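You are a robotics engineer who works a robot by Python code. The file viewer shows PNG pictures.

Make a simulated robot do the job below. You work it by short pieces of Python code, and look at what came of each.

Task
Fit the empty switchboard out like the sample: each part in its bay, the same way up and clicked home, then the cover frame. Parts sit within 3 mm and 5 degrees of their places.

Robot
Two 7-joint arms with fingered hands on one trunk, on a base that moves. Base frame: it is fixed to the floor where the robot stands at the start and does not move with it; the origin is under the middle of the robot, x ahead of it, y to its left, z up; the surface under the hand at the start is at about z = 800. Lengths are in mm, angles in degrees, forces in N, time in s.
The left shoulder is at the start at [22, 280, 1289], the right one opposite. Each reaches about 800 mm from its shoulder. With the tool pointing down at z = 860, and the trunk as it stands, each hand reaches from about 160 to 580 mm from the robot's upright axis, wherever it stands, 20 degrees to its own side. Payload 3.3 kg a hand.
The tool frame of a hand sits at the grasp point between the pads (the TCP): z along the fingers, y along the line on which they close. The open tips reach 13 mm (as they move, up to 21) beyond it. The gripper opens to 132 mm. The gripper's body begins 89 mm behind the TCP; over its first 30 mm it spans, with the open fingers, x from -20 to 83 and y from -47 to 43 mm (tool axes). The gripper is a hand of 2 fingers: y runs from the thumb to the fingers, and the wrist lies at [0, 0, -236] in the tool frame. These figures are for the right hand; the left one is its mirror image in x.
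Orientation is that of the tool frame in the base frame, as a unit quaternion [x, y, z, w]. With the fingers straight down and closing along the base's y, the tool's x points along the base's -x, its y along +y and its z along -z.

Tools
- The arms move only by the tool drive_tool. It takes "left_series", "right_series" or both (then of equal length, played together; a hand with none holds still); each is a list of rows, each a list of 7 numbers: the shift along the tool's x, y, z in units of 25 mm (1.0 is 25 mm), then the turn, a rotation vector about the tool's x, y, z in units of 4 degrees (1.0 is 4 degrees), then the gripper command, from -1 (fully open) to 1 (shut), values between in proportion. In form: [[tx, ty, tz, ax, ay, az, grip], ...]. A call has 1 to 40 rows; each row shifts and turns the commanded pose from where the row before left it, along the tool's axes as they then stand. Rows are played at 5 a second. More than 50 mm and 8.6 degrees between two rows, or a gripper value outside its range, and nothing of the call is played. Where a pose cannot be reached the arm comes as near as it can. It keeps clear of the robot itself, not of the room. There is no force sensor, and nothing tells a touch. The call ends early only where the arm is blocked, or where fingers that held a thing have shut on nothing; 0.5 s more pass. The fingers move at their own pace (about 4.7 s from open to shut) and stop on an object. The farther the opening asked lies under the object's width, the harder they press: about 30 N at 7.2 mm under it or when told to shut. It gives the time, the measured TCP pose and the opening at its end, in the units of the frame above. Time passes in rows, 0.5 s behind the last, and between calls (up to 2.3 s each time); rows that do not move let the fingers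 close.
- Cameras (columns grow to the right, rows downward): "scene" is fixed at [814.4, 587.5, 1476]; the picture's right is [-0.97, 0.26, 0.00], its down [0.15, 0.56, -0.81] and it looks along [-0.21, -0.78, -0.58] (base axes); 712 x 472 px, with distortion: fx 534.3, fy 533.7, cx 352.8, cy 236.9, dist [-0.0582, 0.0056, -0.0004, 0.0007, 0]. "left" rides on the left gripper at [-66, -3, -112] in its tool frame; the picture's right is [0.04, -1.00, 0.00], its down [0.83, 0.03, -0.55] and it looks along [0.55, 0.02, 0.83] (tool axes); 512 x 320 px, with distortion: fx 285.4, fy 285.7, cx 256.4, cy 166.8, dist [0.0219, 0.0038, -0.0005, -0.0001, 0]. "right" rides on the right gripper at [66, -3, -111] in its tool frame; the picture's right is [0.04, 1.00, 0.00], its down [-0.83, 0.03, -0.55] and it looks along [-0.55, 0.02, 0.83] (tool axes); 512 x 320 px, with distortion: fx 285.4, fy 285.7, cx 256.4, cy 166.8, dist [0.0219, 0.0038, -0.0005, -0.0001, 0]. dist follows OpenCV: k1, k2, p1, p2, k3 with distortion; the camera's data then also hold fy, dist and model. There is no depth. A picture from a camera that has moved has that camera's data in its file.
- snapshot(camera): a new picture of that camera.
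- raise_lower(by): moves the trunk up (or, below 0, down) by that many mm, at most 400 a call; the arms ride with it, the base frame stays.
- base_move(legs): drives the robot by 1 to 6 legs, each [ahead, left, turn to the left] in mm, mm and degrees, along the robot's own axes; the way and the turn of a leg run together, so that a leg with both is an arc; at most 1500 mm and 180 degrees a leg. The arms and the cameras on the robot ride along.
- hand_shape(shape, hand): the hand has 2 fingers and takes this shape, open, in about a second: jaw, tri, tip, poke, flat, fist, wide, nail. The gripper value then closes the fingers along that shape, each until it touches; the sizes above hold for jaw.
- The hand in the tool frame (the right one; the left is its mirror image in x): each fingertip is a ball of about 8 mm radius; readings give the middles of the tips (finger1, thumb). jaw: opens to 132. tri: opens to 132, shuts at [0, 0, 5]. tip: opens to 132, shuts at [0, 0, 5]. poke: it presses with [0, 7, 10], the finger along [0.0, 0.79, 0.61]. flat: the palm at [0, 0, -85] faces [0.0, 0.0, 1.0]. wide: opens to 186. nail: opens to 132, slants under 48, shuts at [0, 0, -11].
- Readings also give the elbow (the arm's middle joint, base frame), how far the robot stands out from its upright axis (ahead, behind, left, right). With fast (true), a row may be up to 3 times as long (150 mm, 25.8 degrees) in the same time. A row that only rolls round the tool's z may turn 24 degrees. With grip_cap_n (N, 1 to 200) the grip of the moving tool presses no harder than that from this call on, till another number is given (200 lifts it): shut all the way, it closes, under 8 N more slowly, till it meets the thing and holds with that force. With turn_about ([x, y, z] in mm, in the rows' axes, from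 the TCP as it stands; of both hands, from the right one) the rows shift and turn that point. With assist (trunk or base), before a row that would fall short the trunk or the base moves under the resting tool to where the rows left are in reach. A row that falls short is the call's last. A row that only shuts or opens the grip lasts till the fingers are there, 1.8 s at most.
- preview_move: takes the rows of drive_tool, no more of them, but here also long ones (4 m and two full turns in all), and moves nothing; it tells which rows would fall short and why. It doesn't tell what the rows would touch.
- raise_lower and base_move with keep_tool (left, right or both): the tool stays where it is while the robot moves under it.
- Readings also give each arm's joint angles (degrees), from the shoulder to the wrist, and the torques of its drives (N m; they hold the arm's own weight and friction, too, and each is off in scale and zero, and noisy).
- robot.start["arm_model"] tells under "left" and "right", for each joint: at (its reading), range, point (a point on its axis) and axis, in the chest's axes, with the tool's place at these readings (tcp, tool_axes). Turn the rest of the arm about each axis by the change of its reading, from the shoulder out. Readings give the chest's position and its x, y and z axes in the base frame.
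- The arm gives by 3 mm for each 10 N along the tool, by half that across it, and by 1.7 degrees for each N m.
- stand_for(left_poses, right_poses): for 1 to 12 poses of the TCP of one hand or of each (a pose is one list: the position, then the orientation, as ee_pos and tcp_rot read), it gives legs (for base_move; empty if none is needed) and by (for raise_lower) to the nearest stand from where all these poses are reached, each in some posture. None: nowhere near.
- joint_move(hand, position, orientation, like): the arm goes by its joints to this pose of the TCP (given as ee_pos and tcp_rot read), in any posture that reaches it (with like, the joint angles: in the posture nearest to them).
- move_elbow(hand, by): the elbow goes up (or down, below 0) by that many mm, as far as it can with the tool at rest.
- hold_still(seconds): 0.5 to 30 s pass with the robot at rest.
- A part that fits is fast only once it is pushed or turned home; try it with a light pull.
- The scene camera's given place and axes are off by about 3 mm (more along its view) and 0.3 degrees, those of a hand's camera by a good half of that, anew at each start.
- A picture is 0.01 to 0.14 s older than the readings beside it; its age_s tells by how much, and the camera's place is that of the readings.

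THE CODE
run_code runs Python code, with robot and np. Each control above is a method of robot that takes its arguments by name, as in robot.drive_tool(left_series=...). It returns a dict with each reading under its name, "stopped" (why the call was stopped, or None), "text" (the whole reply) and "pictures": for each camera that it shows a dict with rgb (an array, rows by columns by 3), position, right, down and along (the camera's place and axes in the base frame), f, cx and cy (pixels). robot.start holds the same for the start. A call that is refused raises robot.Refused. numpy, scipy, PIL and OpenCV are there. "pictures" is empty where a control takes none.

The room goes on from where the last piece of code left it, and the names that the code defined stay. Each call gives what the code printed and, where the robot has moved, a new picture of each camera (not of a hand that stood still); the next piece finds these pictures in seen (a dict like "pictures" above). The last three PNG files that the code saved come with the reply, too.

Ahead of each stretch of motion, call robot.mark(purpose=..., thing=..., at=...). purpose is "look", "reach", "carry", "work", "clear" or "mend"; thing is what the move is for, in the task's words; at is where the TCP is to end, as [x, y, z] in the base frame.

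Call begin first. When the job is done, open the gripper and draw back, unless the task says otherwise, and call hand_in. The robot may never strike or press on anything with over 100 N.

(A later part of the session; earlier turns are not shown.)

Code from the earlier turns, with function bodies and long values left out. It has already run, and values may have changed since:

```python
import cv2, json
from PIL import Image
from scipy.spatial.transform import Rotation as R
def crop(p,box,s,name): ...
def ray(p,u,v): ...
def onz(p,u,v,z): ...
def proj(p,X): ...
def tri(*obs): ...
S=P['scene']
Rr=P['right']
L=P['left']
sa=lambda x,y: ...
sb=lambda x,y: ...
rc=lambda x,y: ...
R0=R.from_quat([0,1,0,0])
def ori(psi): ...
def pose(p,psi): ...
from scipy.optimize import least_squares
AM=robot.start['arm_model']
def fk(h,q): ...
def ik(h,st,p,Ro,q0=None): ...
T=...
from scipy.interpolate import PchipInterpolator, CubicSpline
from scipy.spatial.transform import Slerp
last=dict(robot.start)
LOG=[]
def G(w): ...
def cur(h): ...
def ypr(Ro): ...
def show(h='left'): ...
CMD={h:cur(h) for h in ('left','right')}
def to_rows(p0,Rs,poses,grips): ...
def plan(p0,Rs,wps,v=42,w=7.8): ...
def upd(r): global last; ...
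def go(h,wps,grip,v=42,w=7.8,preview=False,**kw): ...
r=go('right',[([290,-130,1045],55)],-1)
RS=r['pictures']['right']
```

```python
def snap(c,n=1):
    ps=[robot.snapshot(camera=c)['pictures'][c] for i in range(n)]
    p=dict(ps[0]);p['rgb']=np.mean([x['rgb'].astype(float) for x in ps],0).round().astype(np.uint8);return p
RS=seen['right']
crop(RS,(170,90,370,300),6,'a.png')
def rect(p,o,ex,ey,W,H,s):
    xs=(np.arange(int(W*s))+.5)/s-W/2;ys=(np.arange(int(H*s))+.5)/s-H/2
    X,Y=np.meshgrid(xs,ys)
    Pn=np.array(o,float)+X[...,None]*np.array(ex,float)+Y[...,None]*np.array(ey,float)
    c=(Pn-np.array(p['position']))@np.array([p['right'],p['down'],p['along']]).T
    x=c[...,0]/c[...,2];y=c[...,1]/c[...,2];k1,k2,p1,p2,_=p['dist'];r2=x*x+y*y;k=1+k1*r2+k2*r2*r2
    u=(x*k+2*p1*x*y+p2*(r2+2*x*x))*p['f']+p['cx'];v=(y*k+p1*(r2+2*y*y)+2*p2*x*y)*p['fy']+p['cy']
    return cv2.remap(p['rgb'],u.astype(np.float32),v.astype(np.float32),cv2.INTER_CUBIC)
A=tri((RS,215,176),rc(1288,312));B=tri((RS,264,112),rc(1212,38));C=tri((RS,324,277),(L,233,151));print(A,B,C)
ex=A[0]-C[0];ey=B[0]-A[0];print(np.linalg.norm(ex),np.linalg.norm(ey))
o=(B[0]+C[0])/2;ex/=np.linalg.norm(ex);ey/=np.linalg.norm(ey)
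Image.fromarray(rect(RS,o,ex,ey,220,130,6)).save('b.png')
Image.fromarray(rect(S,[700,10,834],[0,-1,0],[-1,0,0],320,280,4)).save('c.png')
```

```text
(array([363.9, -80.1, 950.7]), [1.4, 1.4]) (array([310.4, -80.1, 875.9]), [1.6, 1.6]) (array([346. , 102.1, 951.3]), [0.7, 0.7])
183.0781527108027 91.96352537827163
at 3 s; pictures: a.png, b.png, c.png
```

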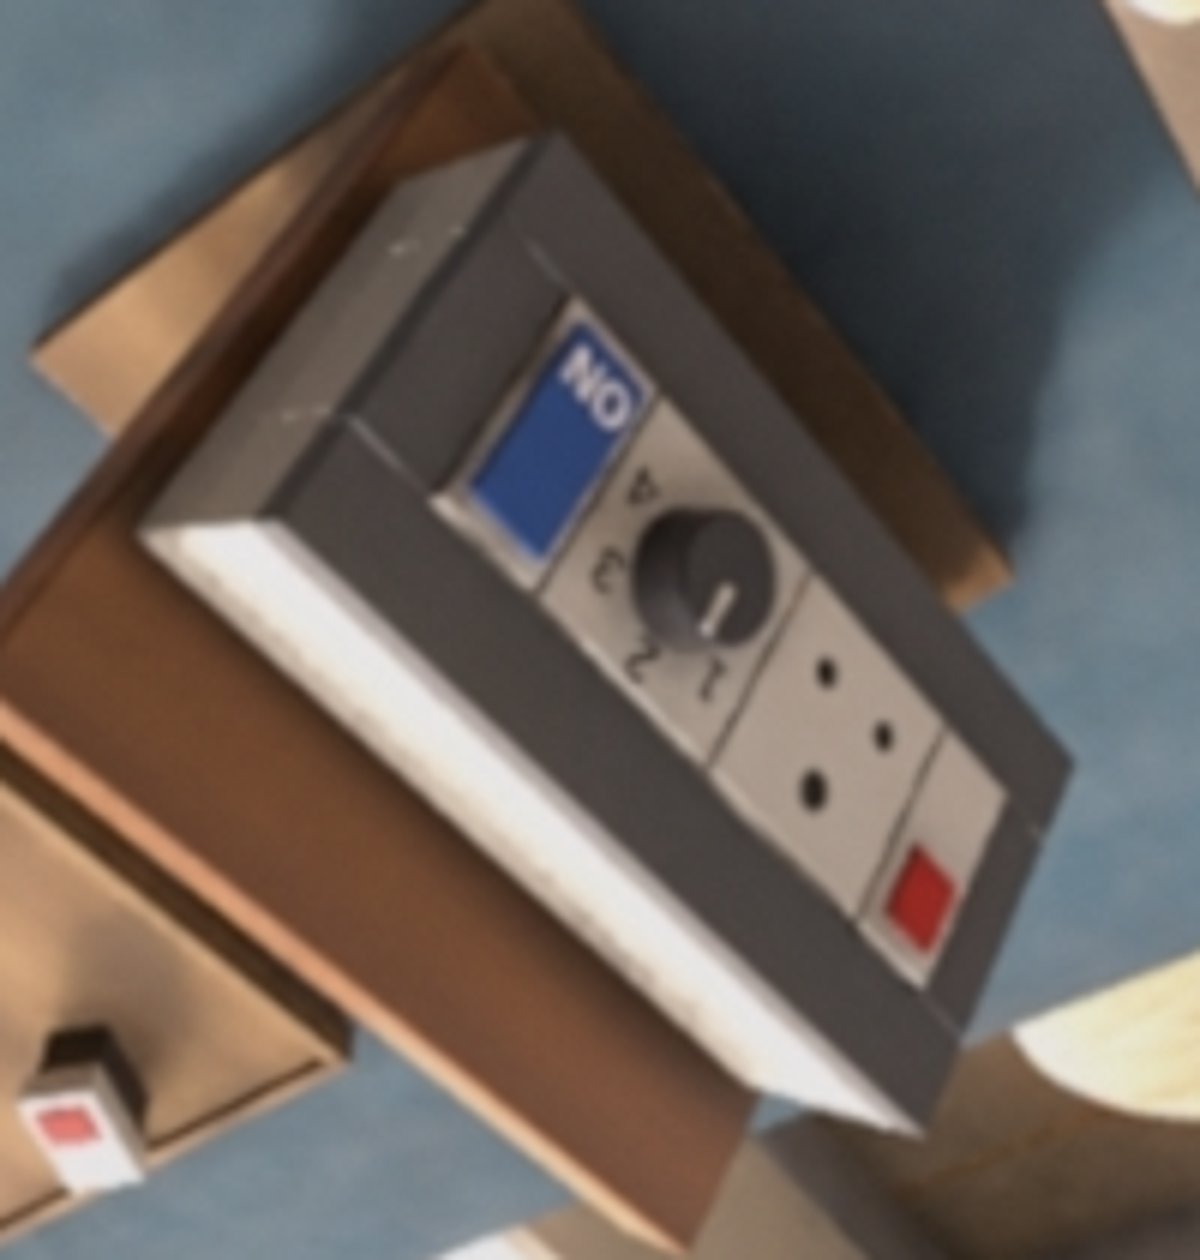

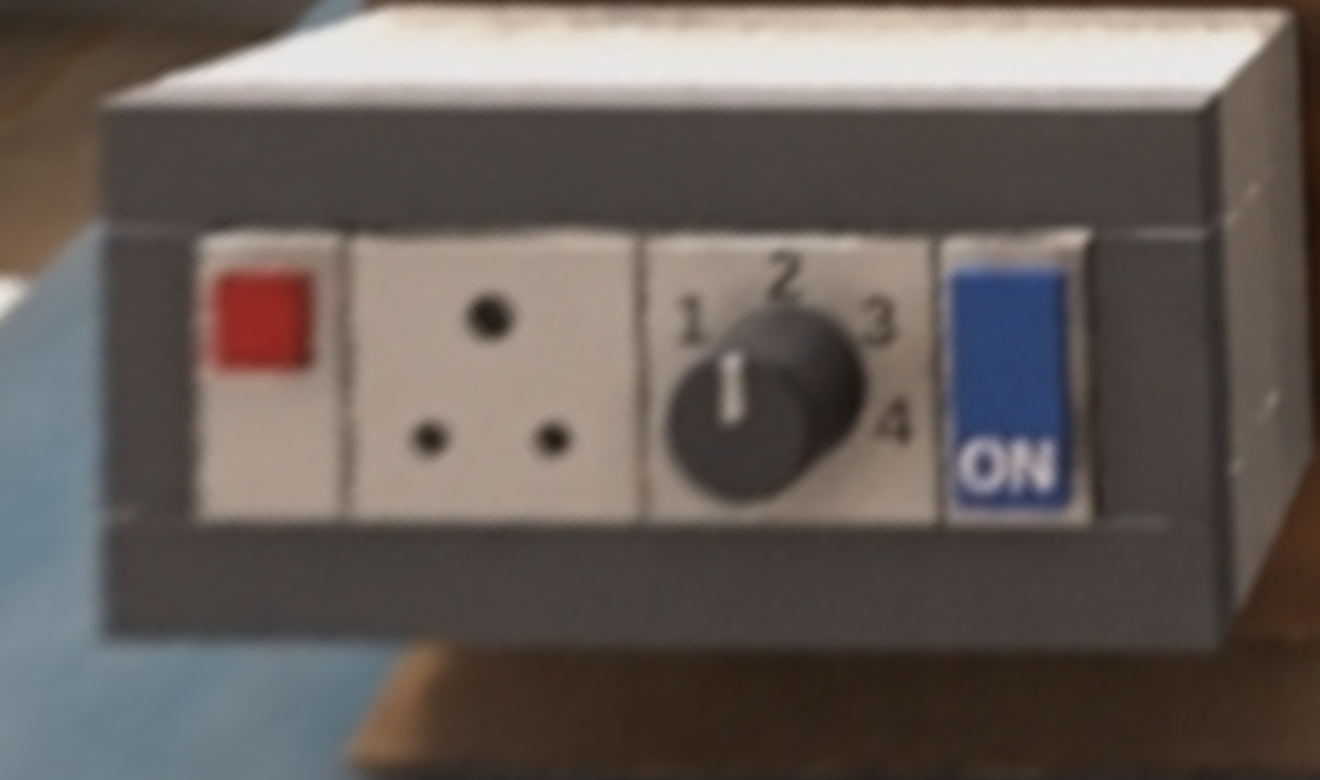

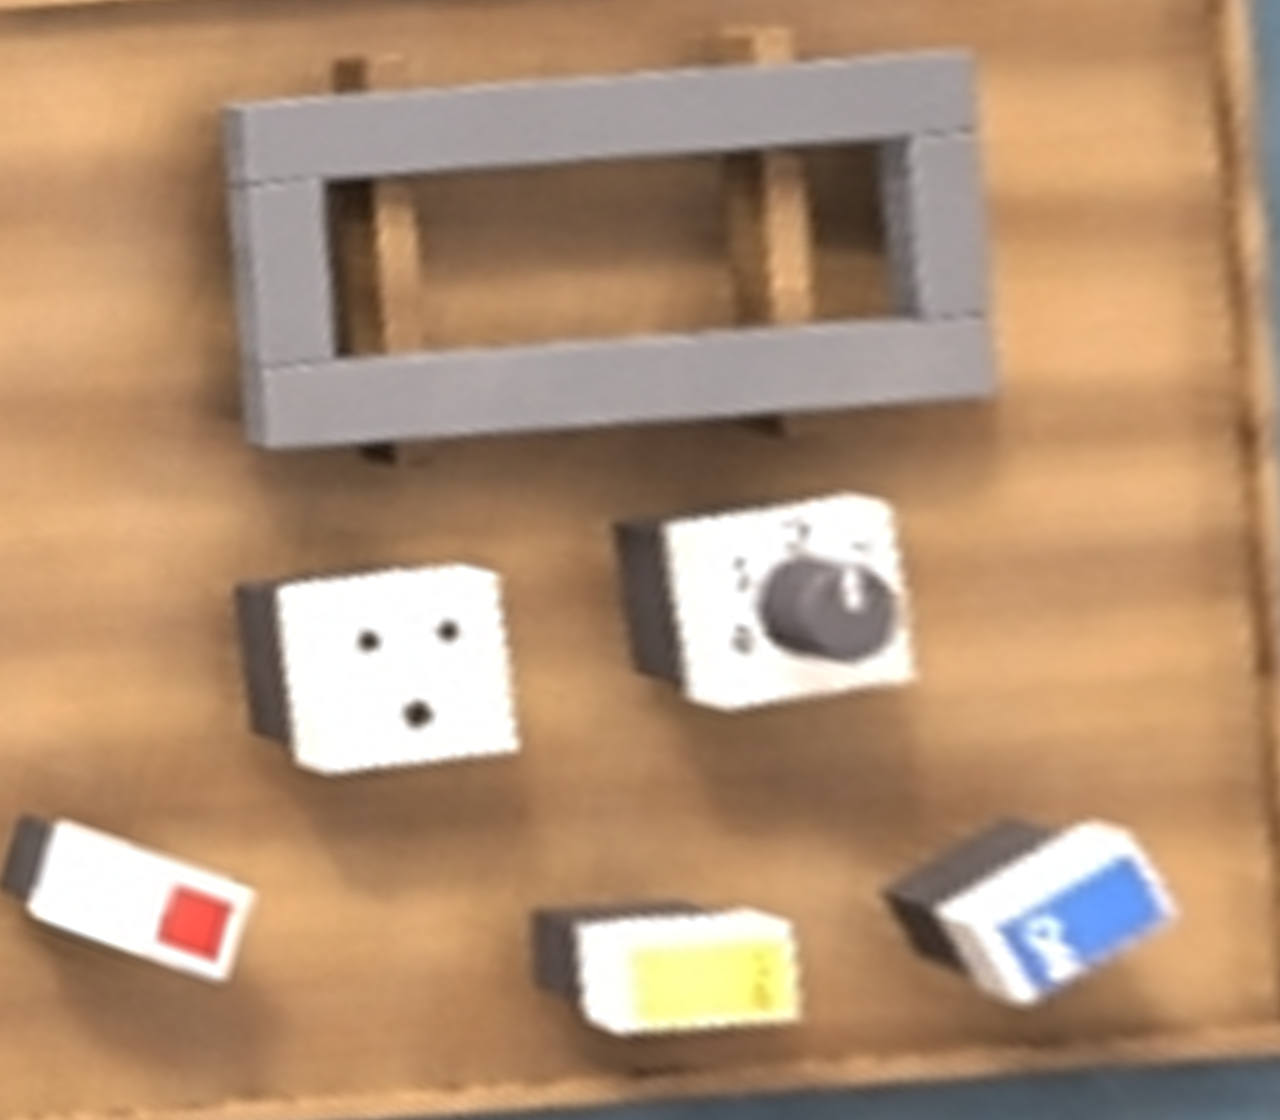

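```python
print('white stage corner',onz(RS,411,100,660),'block corner',onz(RS,500,118,818))
S0=snap('scene',6)
st=(60,-70,-66,0)
for n,p,ps in T[:7]+[('o1',[590,-160,930],50),('o2',[520,-240,930],70),('sockin',[431,-277,860],-89),('frameup',[775,5,900],95)]:
    q,e,el=ik('left',st,p,ori(ps));print('  ',n,q.round(0),round(e,1),el.round(0))
th=np.radians(-66);M=np.array([[np.sin(th),-(1-np.cos(th))],[1-np.cos(th),np.sin(th)]])/th
a,l=np.linalg.solve(M,[62,-69]);print(a,l)
robot.mark(purpose='reach',thing='blue switch',at=[298,-404,1047])
r=upd(robot.base_move(legs=[[float(a),float(l),-66]]));print(r['text'])
CMD={h:cur(h) for h in ('left','right')}
```

```text
white stage corner [122.14 123.78 660.  ] block corner [ 78.88 110.82 818.  ]
   blue [ 59.  78. -92. 103. -59. -13. -69.] 0.0 [ 612.   69. 1242.]
   knob [  44.   85.  -80.   88.  -54.   -2. -108.] 0.0 [ 606.  104. 1255.]
   sock [   7.  100.  -69.   97.  -27.    4. -107.] 0.0 [ 597.  134. 1312.]
   red [ -17.  106.  -74.  107.    2.   -2. -128.] 0.0 [ 599.  119. 1336.]
   frame [ 51.  77. -89.  52. -54.  15. -39.] 0.0 [ 610.   69. 1229.]
   bay1 [  85.   39. -116.  114.  -65.  -15.   49.] 0.0 [ 573. -131. 1254.]
   bay4 [  86.   20. -114.   79.  -64.    1.   37.] 0.0 [ 510. -203. 1254.]
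   o1 [ 103.   72. -120.  113.  -72.   -3.  -25.] 0.0 [ 619.   27. 1300.]
   o2 [ 101.   51. -120.  111.  -68.   -1.   14.] 0.0 [ 602.  -74. 1313.]
   sockin [  87.   33. -116.  105.  -63.  -10. -133.] 0.0 [ 558. -154. 1259.]
   frameup [ 76.  86. -98.  64. -69.   9. -40.] 0.0 [ 609.  100. 1272.]
94.72885720536122 -25.48656349587462
time: 6.2
left_ee_pos: [306.5, -400.1, 1047.9]
left_tcp_rot: [0.538, 0.843, 0.001, 0.0]
left_grip_width: 132.0
left_shape: jaw
left_fingertips: [[-0.2, 74.1, 4.7], [-0.3, -75.4, 5.4]]
left_joint angles: [115.3, 0.7, -113.3, 85.6, -69.0, 26.4, -95.4]
left_joint torques: [12.95, 2.38, 3.84, -2.47, 0.06, -0.02, 0.01]
left_elbow: [417.9, -223.5, 1400.2]
right_ee_pos: [68.0, -386.9, 1046.3]
right_tcp_rot: [0.089, 0.996, -0.001, -0.003]
right_grip_width: 132.0
right_shape: jaw
right_fingertips: [[-0.1, 73.8, 4.7], [-0.9, -73.7, 4.6]]
right_joint angles: [121.7, 12.7, -110.2, 124.5, -62.6, 18.0, 55.9]
right_joint torques: [11.58, 1.98, 5.82, -2.14, -0.06, -0.09, 0.02]
right_elbow: [-106.7, -453.1, 1429.2]
trunk travel left (down, up): [-569.0, 192.0]
robot x, y, heading: [63.6, -69.2, -65.0]
stands out: [492.0, 294.0, 341.0, 388.0]
chest position: [66.9, -76.3, 1286.3]
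chest axes: [[0.4224, -0.9063, -0.0118], [0.9064, 0.4224, 0.0002], [0.0049, -0.0108, 0.9999]]
at 6 s; pictures: scene, right, left
```

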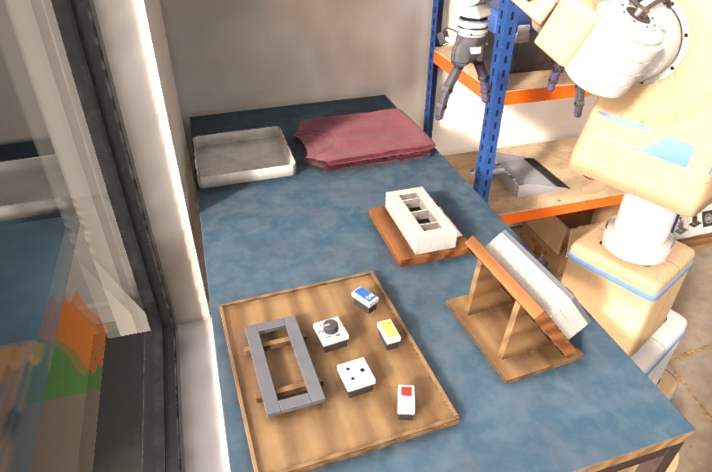

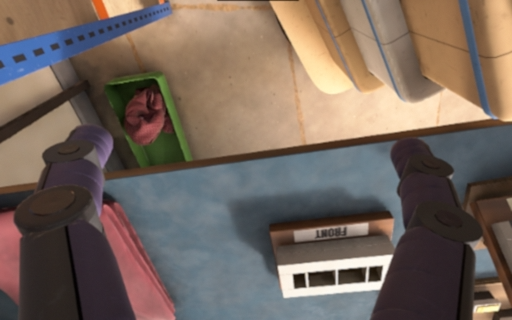

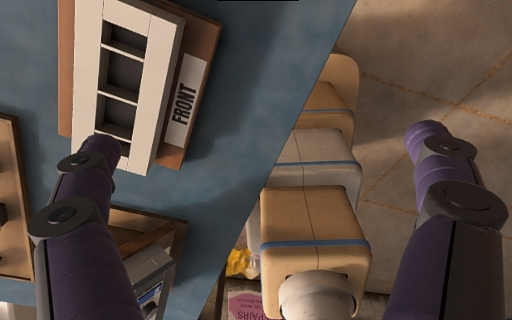

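```python
R1=snap('right',4);L1=snap('left',4)
robot.mark(purpose='reach',thing='blue switch',at=[611,-101,895])
r=go('left',[([480,-290,975],-12)],G(105))
L2=snap('left',3);r2=last
r=go('left',[([611,-101,895],28)],G(66))
L3=snap('left',3);r3=last
crop(L2,(116,10,396,210),5,'a.png')
crop(L3,(136,0,376,200),6,'b.png')
```

```text
t 8.6 stopped None left [ 480.9 -286.6  973.6] ypr [-11.93   0.23  -0.02] w 104.0 
  q [107.8, 38.6, -118.5, 108.8, -69.0, 7.2, -58.9] tq [11.39, -1.56, 4.32, -1.15, -0.03, 0.01, 0.0] tips [[0.0, 61.2, 4.8], [-0.1, -60.4, 4.1]] elb [573.8, -117.6, 1348.1] chest [65.0, -75.3, 1287.3]
t 11.2 stopped None left [609.8 -99.2 894.5] ypr [27.77  0.19  0.17] w 65.7 
  q [101.3, 80.9, -125.2, 112.5, -66.5, -7.4, -57.7] tq [5.94, -1.9, 4.26, -0.2, -0.03, 0.1, 0.0] tips [[-0.7, 40.9, 4.9], [0.0, -42.4, 5.2]] elb [613.2, 84.2, 1285.1] chest [68.5, -75.7, 1289.4]
at 11 s; pictures: scene, left, a.png, b.png
```

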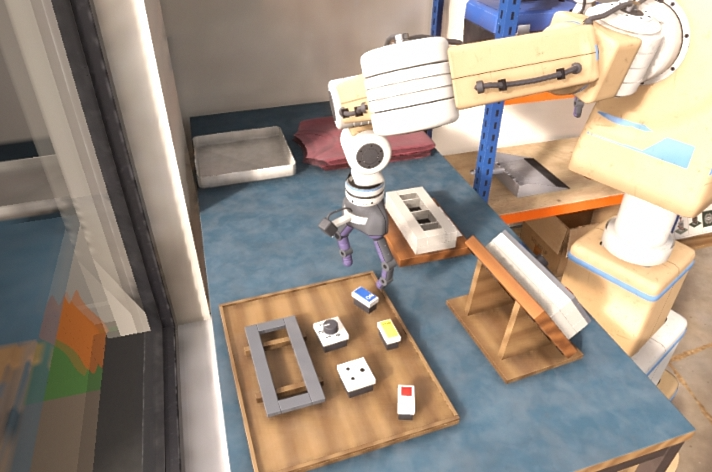

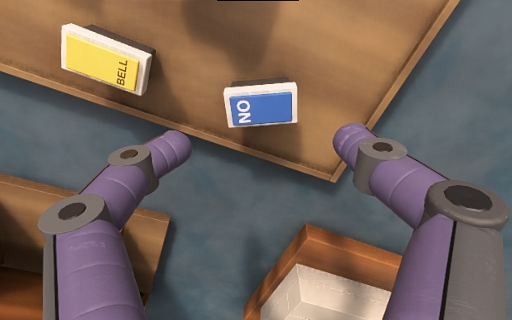

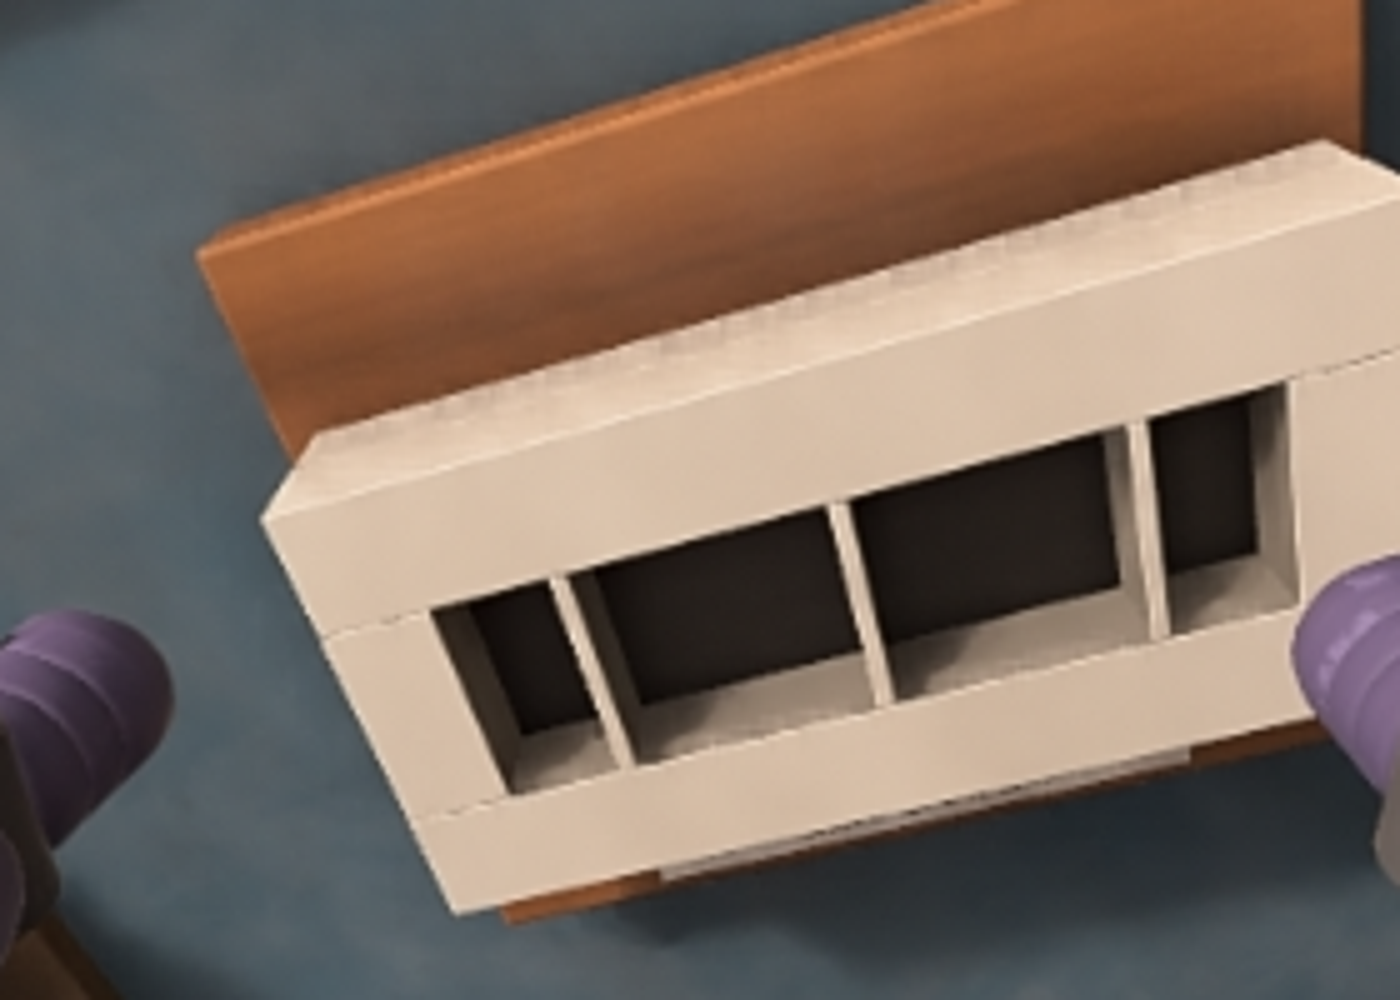

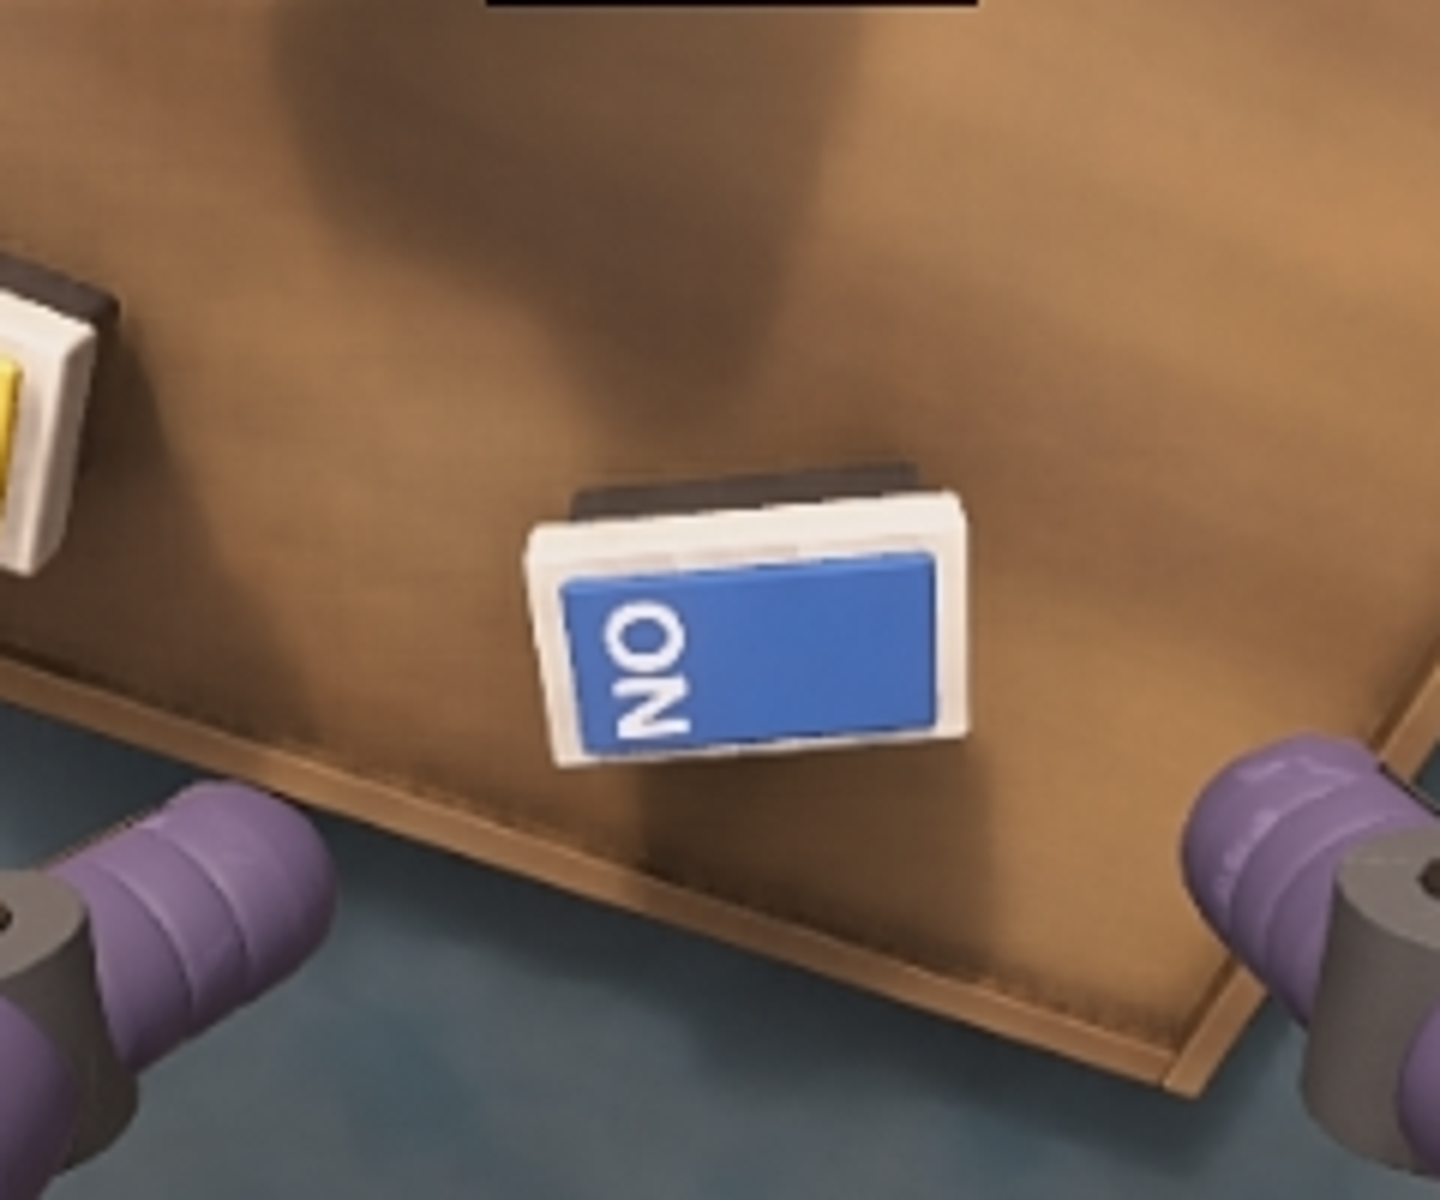

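```python
crop(L1,(50,0,230,190),6,'a.png')
crop(R1,(262,200,412,310),9,'b.png')
crop(S0,(340,275,420,360),14,'c.png')
l2=lambda x,y:(L2,116+x/5-.5,10+y/5-.5)
l3=lambda x,y:(L3,136+x/6-.5,y/6-.5)
for xy in [(430,610),(549,579),(566,574),(827,505),(847,499),(1125,425),(1147,419),(1287,382),(512,796),(620,768),(637,765),(877,708),(895,703),(1151,641),(1170,636),(1298,605),(261,518),(455,916)]:
    print(xy,onz(*l2(*xy),857))
for z in (830,833):
  print([onz(*l3(*xy),z)[:2] for xy in [(524,557),(968,522),(969,735),(556,768)]])
print([onz(*l3(*xy),804)[:2] for xy in [(576,491),(915,461)]])
print(proj(L3,cur('left')[0]+cur('left')[1].apply(last['left_fingertips'])), 136+255/6-.5,865/6-.5,136+1272/6-.5,850/6-.5)
```

```text
(430, 610) [ 446.63 -227.11  857.  ]
(549, 579) [ 447.19 -249.27  857.  ]
(566, 574) [ 447.37 -252.42  857.  ]
(827, 505) [ 448.66 -298.91  857.  ]
(847, 499) [ 448.88 -302.38  857.  ]
(1125, 425) [ 450.16 -348.7   857.  ]
(1147, 419) [ 450.27 -352.24  857.  ]
(1287, 382) [ 450.8 -374.3  857. ]
(512, 796) [ 405.37 -228.44  857.  ]
(620, 768) [ 406.42 -250.31  857.  ]
(637, 765) [ 406.28 -253.62  857.  ]
(877, 708) [ 407.39 -299.91  857.  ]
(895, 703) [ 407.63 -303.31  857.  ]
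(1151, 641) [ 408.97 -349.82  857.  ]
(1170, 636) [ 409.14 -353.16  857.  ]
(1298, 605) [ 409.77 -375.26  857.  ]
(261, 518) [ 469.91 -205.5   857.  ]
(455, 916) [ 380.18 -207.8   857.  ]
[array([605.05, -77.98]), array([ 628.38, -118.28]), array([ 607.55, -130.45]), array([583.89, -90.28])]
[array([606.15, -77.86]), array([ 629.08, -117.48]), array([ 608.61, -129.44]), array([585.35, -89.95])]
[array([605.57, -81.6 ]), array([ 625.87, -116.04])]
[[168.95 147.64]
 [347.2  142.3 ]] 178.0 143.66666666666666 347.5 141.16666666666666
at 11 s; pictures: a.png, b.png, c.png
```

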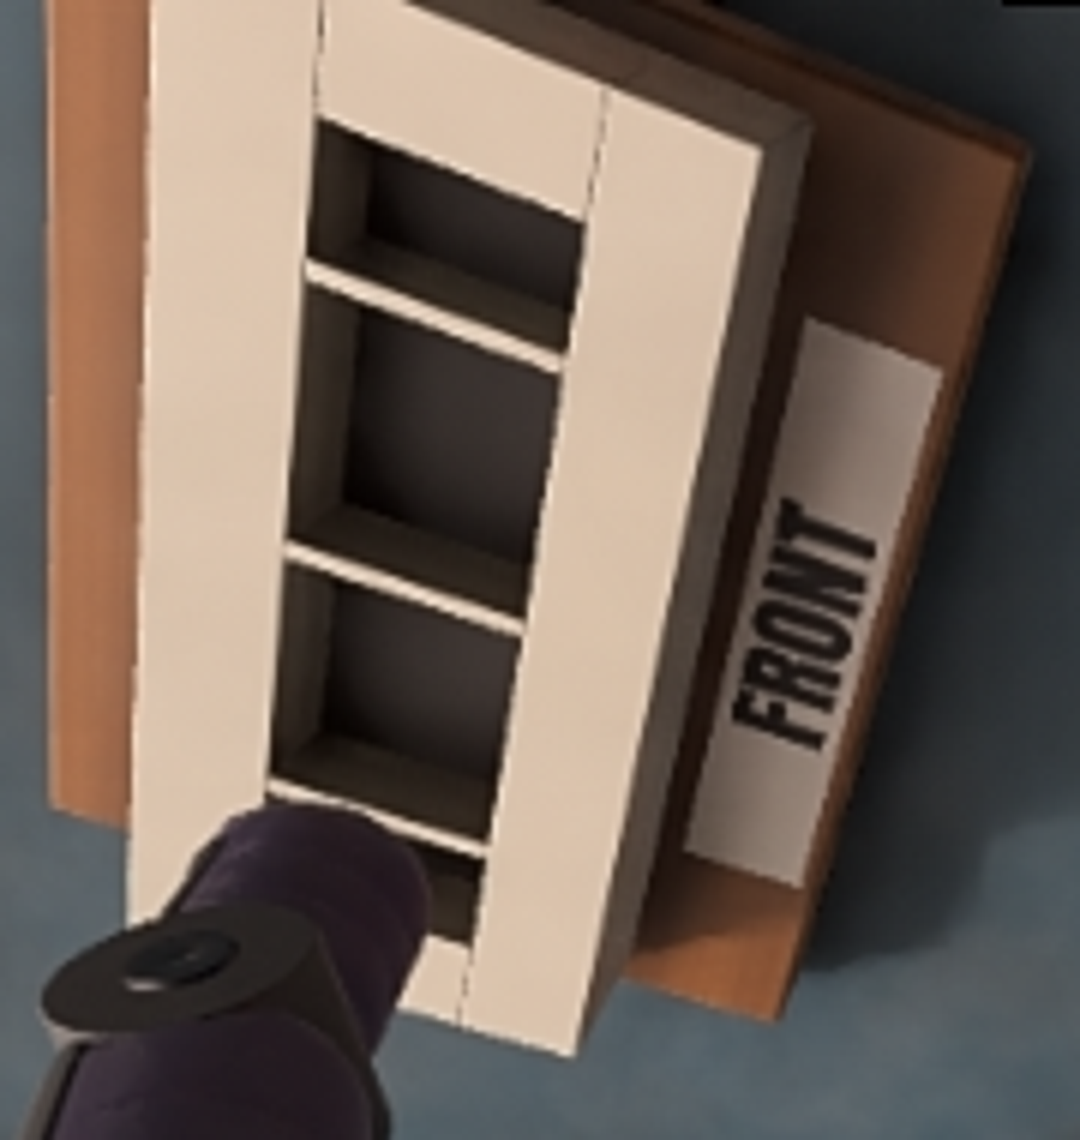

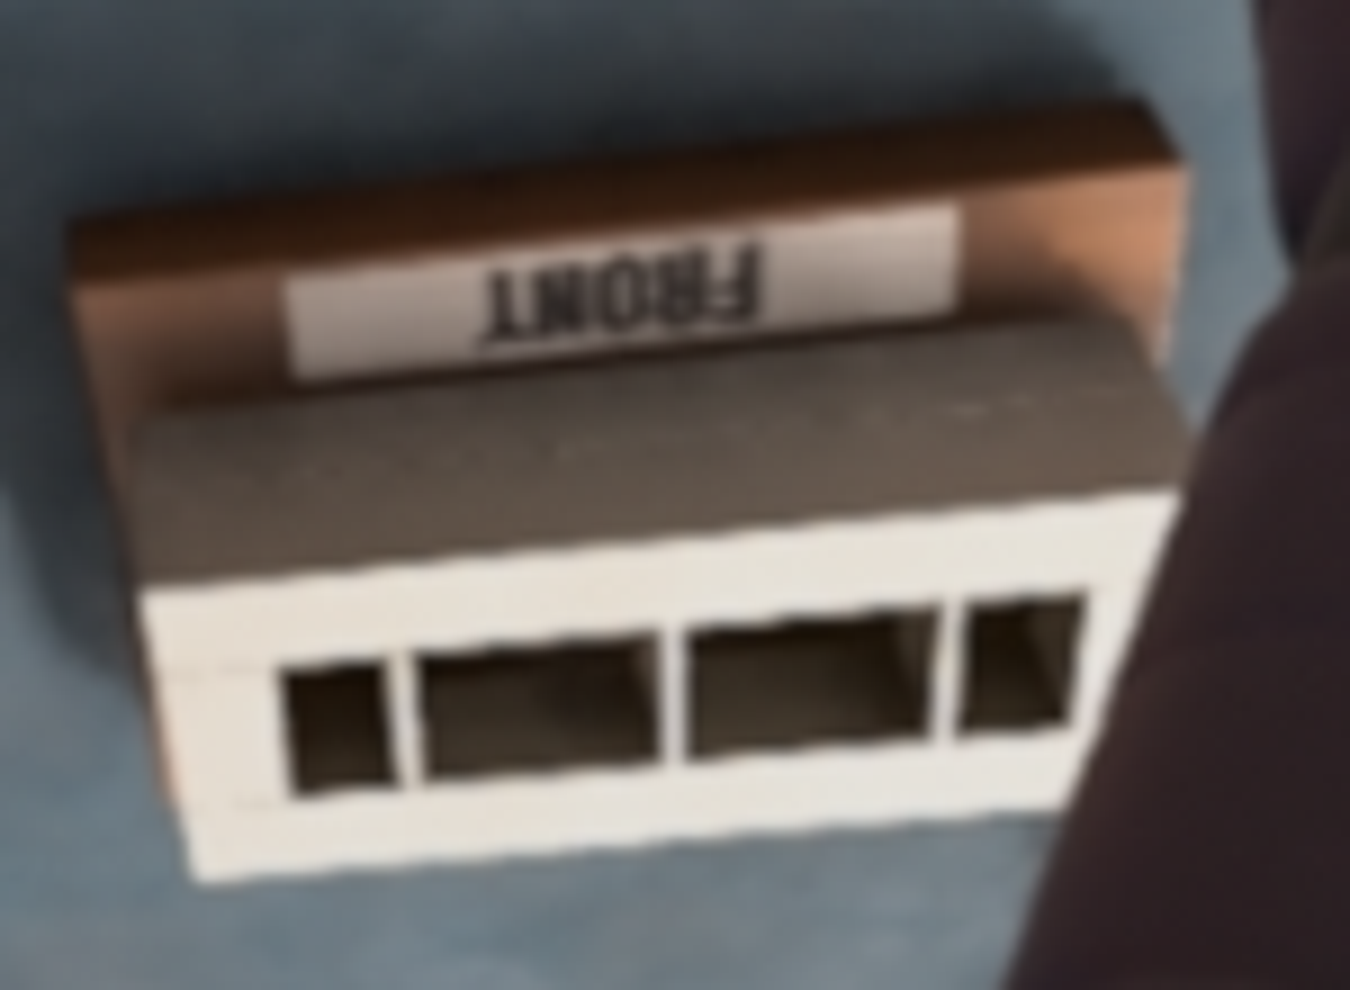

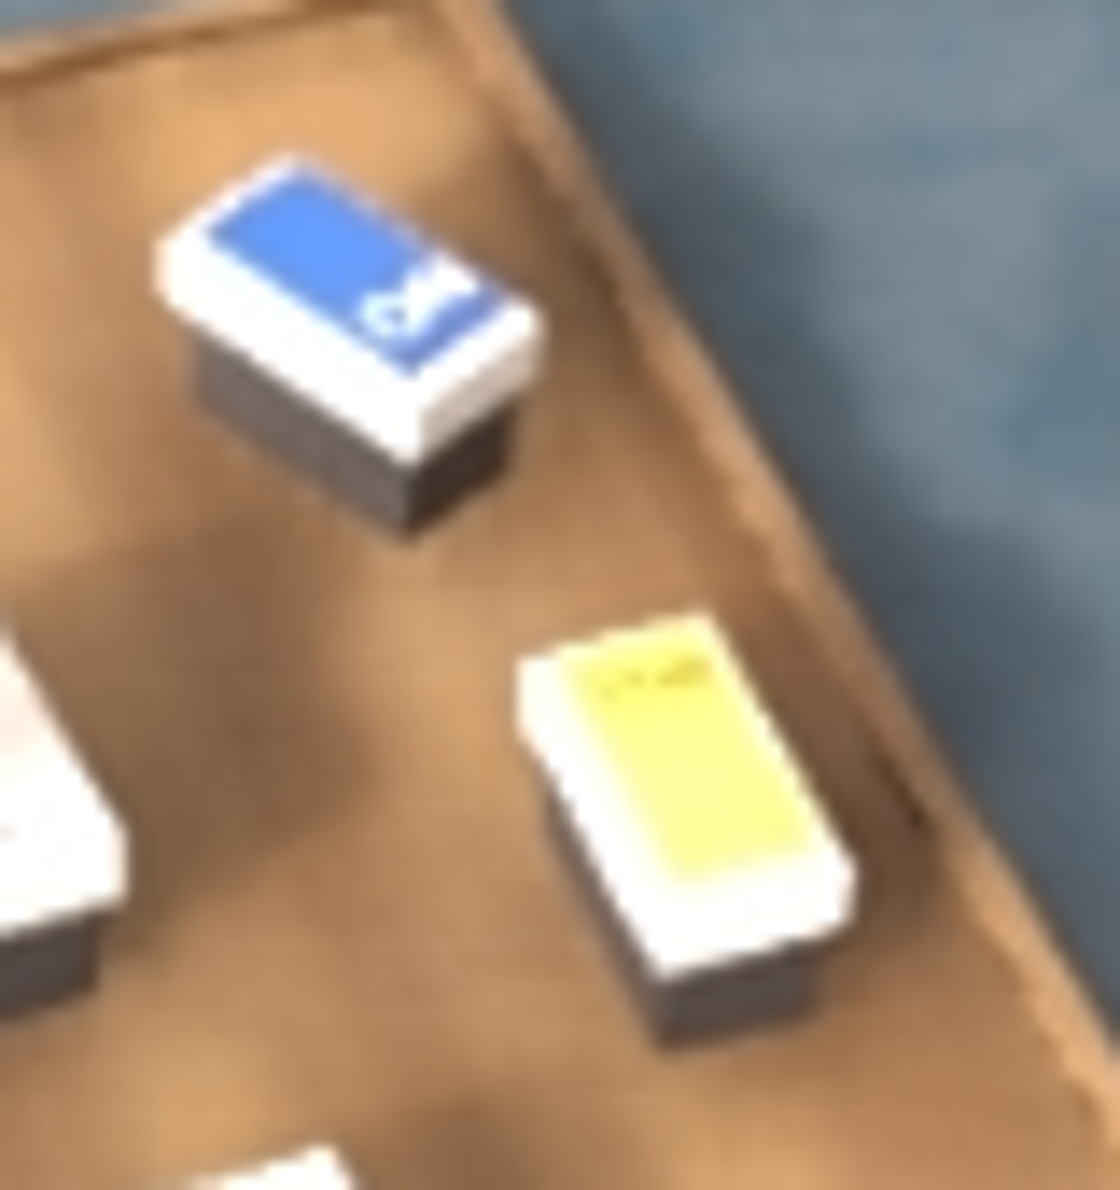

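```python
from scipy.ndimage import map_coordinates, gaussian_filter
def camM(p):
    M=np.array([p['right'],p['down'],p['along']],float);U,_,Vt=np.linalg.svd(M);return U@Vt
def pj(p,c):
    x=c[...,0]/c[...,2];y=c[...,1]/c[...,2];k1,k2,p1,p2,_=p['dist'];r2=x*x+y*y;k=1+k1*r2+k2*r2*r2
    return np.stack([(x*k+2*p1*x*y+p2*(r2+2*x*x))*p['f']+p['cx'],(y*k+p1*(r2+2*y*y)+2*p2*x*y)*p['fy']+p['cy']],-1)
def proj(p,X): return pj(p,(np.atleast_2d(np.array(X,float))-p['position'])@np.array([p['right'],p['down'],p['along']]).T)
def corr(p,d):
    M=camM(p);q=dict(p);q['position']=np.array(p['position'])+M.T@d[:3]
    M2=R.from_rotvec(np.radians(d[3:6])).as_matrix().T@M;q['right'],q['down'],q['along']=M2;return q
def edge_at(p,uv,n,rng=3):
    im=p['rgb'].astype(float);s=np.arange(-rng,rng+.01,.125)
    def samp(o):
        q=uv[:,None,:]+(s[None,:,None]+o)*n[:,None,:]
        return np.stack([map_coordinates(im[...,c],[q[...,1],q[...,0]],order=3,mode='nearest') for c in range(3)],-1)
    g=np.linalg.norm(samp(.5)-samp(-.5),axis=-1);i=g.argmax(1)
    return uv+s[i][:,None]*n,np.where((i>0)&(i<len(s)-1),g.max(1),0)
def ballfit(p,c0,a0,a1):
    a=np.radians(np.linspace(a0,a1,30));n=np.c_[np.cos(a),np.sin(a)]
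    uv,g=edge_at(p,c0+18*n,n,5)
    D=np.array([ray(p,*x)[1] for x in uv[g>12]]);o=p['position']
    c=ray(p,*c0)[1]
    s=least_squares(lambda x:np.r_[(np.arccos(D@x[:3]/np.linalg.norm(x[:3]))-x[3])*285,np.linalg.norm(x[:3])-1],np.r_[c,.06],loss='cauchy',f_scale=.3)
    return s.x[:3]/np.linalg.norm(s.x[:3]),s.x[3],np.median(abs(s.fun))
TIPS=[]
for nm,p,rr in [('L',L,robot.start),('L1',L1,LOG[1]),('L2',L2,r2),('L3',L3,r3)]:
    Ro=R.from_quat(rr['left_tcp_rot']);W=np.array(rr['left_ee_pos'])+Ro.apply(rr['left_fingertips'])
    print(nm,'cam in tool',Ro.inv().apply(p['position']-np.array(rr['left_ee_pos'])))
    for k,(a0,a1) in enumerate([(-110,30),(-220,-80)]):
        c0=proj(p,W[k])[0];d,al,res=ballfit(p,c0+[4,0],a0,a1);dist=np.linalg.norm(W[k]-p['position'])
        uv=proj(p,p['position']+d*100)[0]
        print('  ',k,c0,uv-c0,'rad',round(dist*np.sin(al),2),round(res,2));TIPS.append((nm,W[k],uv))
```

```text
L cam in tool [ -65.1    -3.28 -110.71]
   0 [ 94.54 151.21] [ 6.77 -0.31] rad 8.36 0.18
   1 [419.17 138.74] [8.45 0.2 ] rad 9.56 0.22
L1 cam in tool [ -63.5    -1.24 -111.97]
   0 [ 99.99 146.27] [1.01 3.52] rad 8.5 0.48
   1 [424.49 133.85] [1.15 0.88] rad 6.85 0.24
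L2 cam in tool [ -66.34   -1.67 -110.26]
   0 [127.48 152.97] [ 4.13 -3.95] rad 8.12 0.07
   1 [391.07 144.17] [ 3.05 -4.22] rad 8.37 0.08
L3 cam in tool [ -65.71   -2.72 -111.93]
   0 [168.95 147.64] [4.02 0.48] rad 8.5 0.23
   1 [347.2 142.3] [ 4.65 -0.77] rad 8.68 0.12
at 11 s; pictures: none, as the robot has not moved
```

```python
for nm,p,rr in [('L',L,robot.start),('L1',L1,LOG[1]),('L2',L2,r2),('L3',L3,r3)]:
    Ro=R.from_quat(rr['left_tcp_rot']);print(nm,p['position'],np.array2string((camM(p)@Ro.as_matrix()).ravel(),precision=4))
print(seen['left']['position'],robot.snapshot(camera='left')['text'])
l1=lambda x,y:('L1',50+x/6-.5,y/6-.5)
r1=lambda x,y:('R1',262+x/9-.5,200+y/9-.5)
s14=lambda x,y:('S',340+x/14-.5,275+y/14-.5)
nm_=lambda n,t:(n,t[1],t[2])
PICS={'S':('s',S0),'Rr':('r',Rr),'R1':('r',R1),'L1':('l',L1),'L2':('l',L2),'L3':('l',L3)}
OBS=[]
def bay(s,i): return ('bay',s,i)
for i,xy in enumerate([(430,610),(549,579),(566,574),(827,505),(847,499),(1125,425),(1147,419),(1287,382)]): OBS.append((bay(1,i),nm_('L2',l2(*xy))))
for i,xy in enumerate([(512,796),(620,768),(637,765),(877,708),(895,703),(1151,641),(1170,636),(1298,605)]): OBS.append((bay(-1,i),nm_('L2',l2(*xy))))
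OBS+=[(('box',1,1),nm_('L2',l2(261,518))),(('box',-1,1),nm_('L2',l2(455,916)))]
for s,i,xy in [(1,7,(319,116)),(-1,7,(586,223)),(1,6,(308,257)),(1,5,(306,281)),(-1,6,(563,356)),(-1,5,(560,378)),(1,4,(285,539)),(1,3,(284,558)),(-1,4,(524,621)),(-1,3,(521,639)),(1,2,(270,777)),(1,1,(269,793)),(-1,2,(486,846)),(-1,1,(483,860)),(-1,0,(472,948))]: OBS.append((bay(s,i),l1(*xy)))
OBS+=[(('box',-1,-1),l1(763,152)),(('box',-1,1),l1(575,1059))]
for s,i,xy in [(-1,7,(277,668)),(1,7,(291,799)),(-1,0,(1091,590)),(1,0,(1069,728))]: OBS.append((bay(s,i),r1(*xy)))
OBS+=[(('box',-1,-1),r1(139,592)),(('box',1,-1),r1(196,885))]
for k,a,b in [(('box',1,-1),sb(181,110),rc(157,520)),(('box',-1,-1),sb(362,85),rc(122,275)),(('box',-1,1),sb(537,303),rc(694,283)),(('box',1,1),sb(335,344),rc(661,527)),
 (bay(1,7),sb(246,126),rc(207,461)),(bay(-1,7),sb(331,114),rc(195,348)),(bay(-1,0),sb(459,289),rc(621,355)),(bay(1,0),sb(366,305),rc(611,465))]:
    OBS+=[(k,nm_('S',a)),(k,nm_('Rr',b))]
# part frame: u=up, v=left ; level 0 floor,1 cap bottom,2 cap top
for k,xy in [((-1,1,2),(524,557)),((1,1,2),(968,522)),((1,-1,2),(970,736)),((-1,-1,2),(555,769)),((-1,1,1),(532,524)),((1,1,1),(958,490)),((-1,1,0),(576,491)),((1,1,0),(915,461))]: OBS.append((('blue',)+k,nm_('L3',l3(*xy))))
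for k,xy in [((1,1,2),(158,245)),((1,1,1),(160,292)),((1,-1,2),(290,160)),((-1,-1,2),(543,318)),((-1,-1,1),(537,372)),((-1,1,2),(418,412)),((-1,1,1),(414,466)),((-1,1,0),(408,545)),((-1,-1,0),(512,468)),((1,1,0),(196,393))]: OBS.append((('blue',)+k,s14(*xy)))
PAR=dict(cx=430,cy=-302,yaw=1.5,z=857,hx=20.5,p=25,t=3.3,e=73.5,a=45,b=94,bx=607,by=-103,byaw=-60,z0=804,z1=824,z2=833,cl=23,cw=12,bl=20,bw=10)
def rot2(a): a=np.radians(a);return np.array([[np.cos(a),-np.sin(a)],[np.sin(a),np.cos(a)]])
def point(k,m):
    if k[0]=='bay':
        p,t,e=m['p'],m['t'],m['e'];v=[e,2*p+t/2,2*p-t/2,t/2,-t/2,-2*p+t/2,-2*p-t/2,-e][k[2]]
        return np.r_[rot2(m['yaw'])@[k[1]*m['hx'],v]+[m['cx'],m['cy']],m['z']]
    if k[0]=='box': return np.r_[rot2(m['yaw'])@[k[1]*m['a'],k[2]*m['b']]+[m['cx'],m['cy']],m['z']]
    if k[0]=='blue':
        d=[m['bl'],m['bw']] if k[3]==0 else [m['cl'],m['cw']]
        return np.r_[rot2(m['byaw'])@[k[1]*d[0],k[2]*d[1]]+[m['bx'],m['by']],m['z%d'%k[3]]]
def BA(sp=.7,sr=.15):
    ks=list(PAR);pn=[n for n in PICS if n!='S']
    def un(x):
        m=dict(zip(ks,x));y=x[len(ks):].reshape(-1,6);return m,dict(zip('slr',y[:3])),dict(zip(pn,y[3:]))
    def f(x):
        m,c,e=un(x);PP={n:corr(p,c[t]+e.get(n,0)) for n,(t,p) in PICS.items()}
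        r=[(proj(PP[n],point(k,m))[0]-[u,v])/(.35 if PICS[n][0]=='l' else .5) for k,(n,u,v) in OBS]
        return np.r_[np.ravel(r),c['s']/[3,3,4,.3,.3,.3],c['l']/[1.7,1.7,2,.17,.17,.17],c['r']/[1.7,1.7,2,.17,.17,.17],np.ravel([v/([sp]*3+[sr]*3) for v in e.values()])]
    s=least_squares(f,np.r_[[PAR[k] for k in ks],np.zeros(6*(3+len(pn)))],loss='soft_l1',f_scale=2)
    m,c,e=un(s.x);sd=np.sqrt(np.diag(np.linalg.inv(s.jac.T@s.jac)))
    print('cost',2*s.cost,len(OBS)*2);print({k:(round(float(m[k]),2),round(float(sd[i]),2)) for i,k in enumerate(ks)});print(c);print(e);return m,c,e
m,c,e=BA(.05,.01)
m,c,e=BA()
```

```text
L [ 467.5   77.5 1158.3] [ 0.0389 -0.9992 -0.0029  0.8322  0.034  -0.5534  0.553   0.0191  0.8329]
L1 [ 332.  -458.4 1159.8] [ 0.0397 -0.9992 -0.0003  0.8316  0.0333 -0.5544  0.5539  0.0217  0.8323]
L2 [ 545.9 -302.  1083.6] [ 0.0405 -0.9992 -0.0006  0.8317  0.0341 -0.5541  0.5537  0.022   0.8324]
L3 [ 669.7  -71.1 1006.2] [ 0.0402 -0.9992 -0.0006  0.8326  0.0338 -0.5528  0.5524  0.0218  0.8333]
[ 669.7  -71.1 1006.2] taken
cost 75.36528364941447 150
{'cx': (430.86, 0.53), 'cy': (-298.6, 0.61), 'yaw': (1.51, 0.13), 'z': (860.93, 1.64), 'hx': (20.21, 0.08), 'p': (24.52, 0.08), 't': (3.46, 0.15), 'e': (72.31, 0.23), 'a': (44.06, 0.2), 'b': (92.89, 0.28), 'bx': (606.32, 0.87), 'by': (-101.03, 0.67), 'byaw': (-59.91, 0.23), 'z0': (806.69, 2.17), 'z1': (823.79, 2.09), 'z2': (833.84, 2.02), 'cl': (22.85, 0.2), 'cw': (11.95, 0.15), 'bl': (19.72, 0.23), 'bw': (10.21, 0.35)}
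{'s': array([ 3.89, -1.11,  0.64,  0.02, -0.07, -0.13]), 'l': array([-3.29,  0.86,  0.16,  0.23,  0.11,  0.17]), 'r': array([ 2.45,  0.89,  2.05,  0.08,  0.16, -0.21])}
{'Rr': array([-0.01,  0.01,  0.  , -0.  , -0.  ,  0.  ]), 'R1': array([ 0.01, -0.01,  0.  ,  0.  ,  0.  , -0.  ]), 'L1': array([-0.  , -0.01,  0.01,  0.  ,  0.  ,  0.  ]), 'L2': array([ 0.  ,  0.02, -0.01, -0.  ,  0.  ,  0.  ]), 'L3': array([ 0.  , -0.01,  0.  ,  0.  ,  0.  , -0.  ])}
cost 47.01767396804817 150
{'cx': (430.05, 1.13), 'cy': (-300.74, 1.1), 'yaw': (1.45, 0.15), 'z': (861.25, 1.83), 'hx': (20.2, 0.1), 'p': (24.5, 0.11), 't': (3.45, 0.14), 'e': (72.29, 0.31), 'a': (44.08, 0.23), 'b': (92.88, 0.4), 'bx': (607.55, 1.51), 'by': (-102.18, 1.54), 'byaw': (-59.84, 0.28), 'z0': (807.01, 2.69), 'z1': (824.05, 2.57), 'z2': (833.97, 2.48), 'cl': (22.75, 0.27), 'cw': (11.92, 0.18), 'bl': (19.64, 0.27), 'bw': (10.15, 0.36)}
{'s': array([ 1.17, -1.07, -2.59,  0.1 ,  0.02,  0.01]), 'l': array([-0.99, -0.2 ,  0.26,  0.09, -0.02,  0.09]), 'r': array([ 0.94, -0.22,  0.26,  0.02,  0.05, -0.  ])}
{'Rr': array([-0.03,  0.15,  0.02, -0.06, -0.04,  0.05]), 'R1': array([ 0.18, -0.18,  0.01,  0.07,  0.08, -0.05]), 'L1': array([-0.34, -0.52,  0.3 ,  0.19, -0.03, -0.01]), 'L2': array([ 0.32,  0.58, -0.41, -0.07,  0.04,  0.11]), 'L3': array([-0.14, -0.08,  0.13, -0.02, -0.03, -0.02])}
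at 11 s; pictures: none, as the robot has not moved
```

```python
PAR.update(m)
trip=[('L',L,robot.start),('L1',L1,LOG[1]),('L2',L2,r2),('L3',L3,r3)]
Mct=R.concatenate([R.from_matrix(camM(p)@R.from_quat(rr['left_tcp_rot']).as_matrix()) for _,p,rr in trip]).mean().as_matrix()
ft=np.array([t for _,p,rr in trip for t in rr['left_fingertips']]);uv=np.array([t[2] for t in TIPS]);use=[0,1,4,5,6,7]
s=least_squares(lambda t:(pj(L,(ft[use]-t)@Mct.T)-uv[use]).ravel(),[-66,-3,-112.]);TC=s.x;print(TC,s.fun)
def toolcam(p):
    q=dict(p);q['position']=TC;q['right'],q['down'],q['along']=Mct;return q
def tcp_of(p):
    Rt=camM(p).T@Mct;return p['position']-Rt@TC,R.from_matrix(Rt)
for n,p in [('L1',L1),('L2',L2),('L3',L3)]:
    a,b=tcp_of(corr(p,c['l']+e[n]));a0,b0=tcp_of(p);print(n,a,ypr(b),'raw',a0,ypr(b0))
print(CMD['left'][0])
S3=snap('scene',4)
crop(S3,(325,235,405,320),14,'a.png')
a,b=tcp_of(corr(L3,c['l']+e['L3']))
print((proj(corr(S3,c['s']),a+b.apply(last['left_fingertips']))+.5-[325,235])*14)
```

```text
[ -65.09   -0.21 -110.93] [ 0.85 -0.3  -0.97 -0.84 -1.53  0.92 -0.05  1.17  0.3  -1.07  1.42  0.12]
L1 [ 306.56 -399.19 1047.81] [-65.18  -0.17   0.12] raw [ 304.93 -398.97 1048.99] [-65.09   0.11   0.14]
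L2 [ 481.73 -287.55  973.28] [-12.13   0.25  -0.13] raw [ 481.78 -288.17  972.96] [-11.97   0.26   0.01]
L3 [611.19 -99.82 894.86] [27.65  0.06  0.19] raw [ 611.59 -101.    895.42] [27.74  0.13  0.19]
[ 611. -101.  895.]
[[773.78 677.69]
 [315.24 364.73]]
at 11 s; pictures: a.png
```

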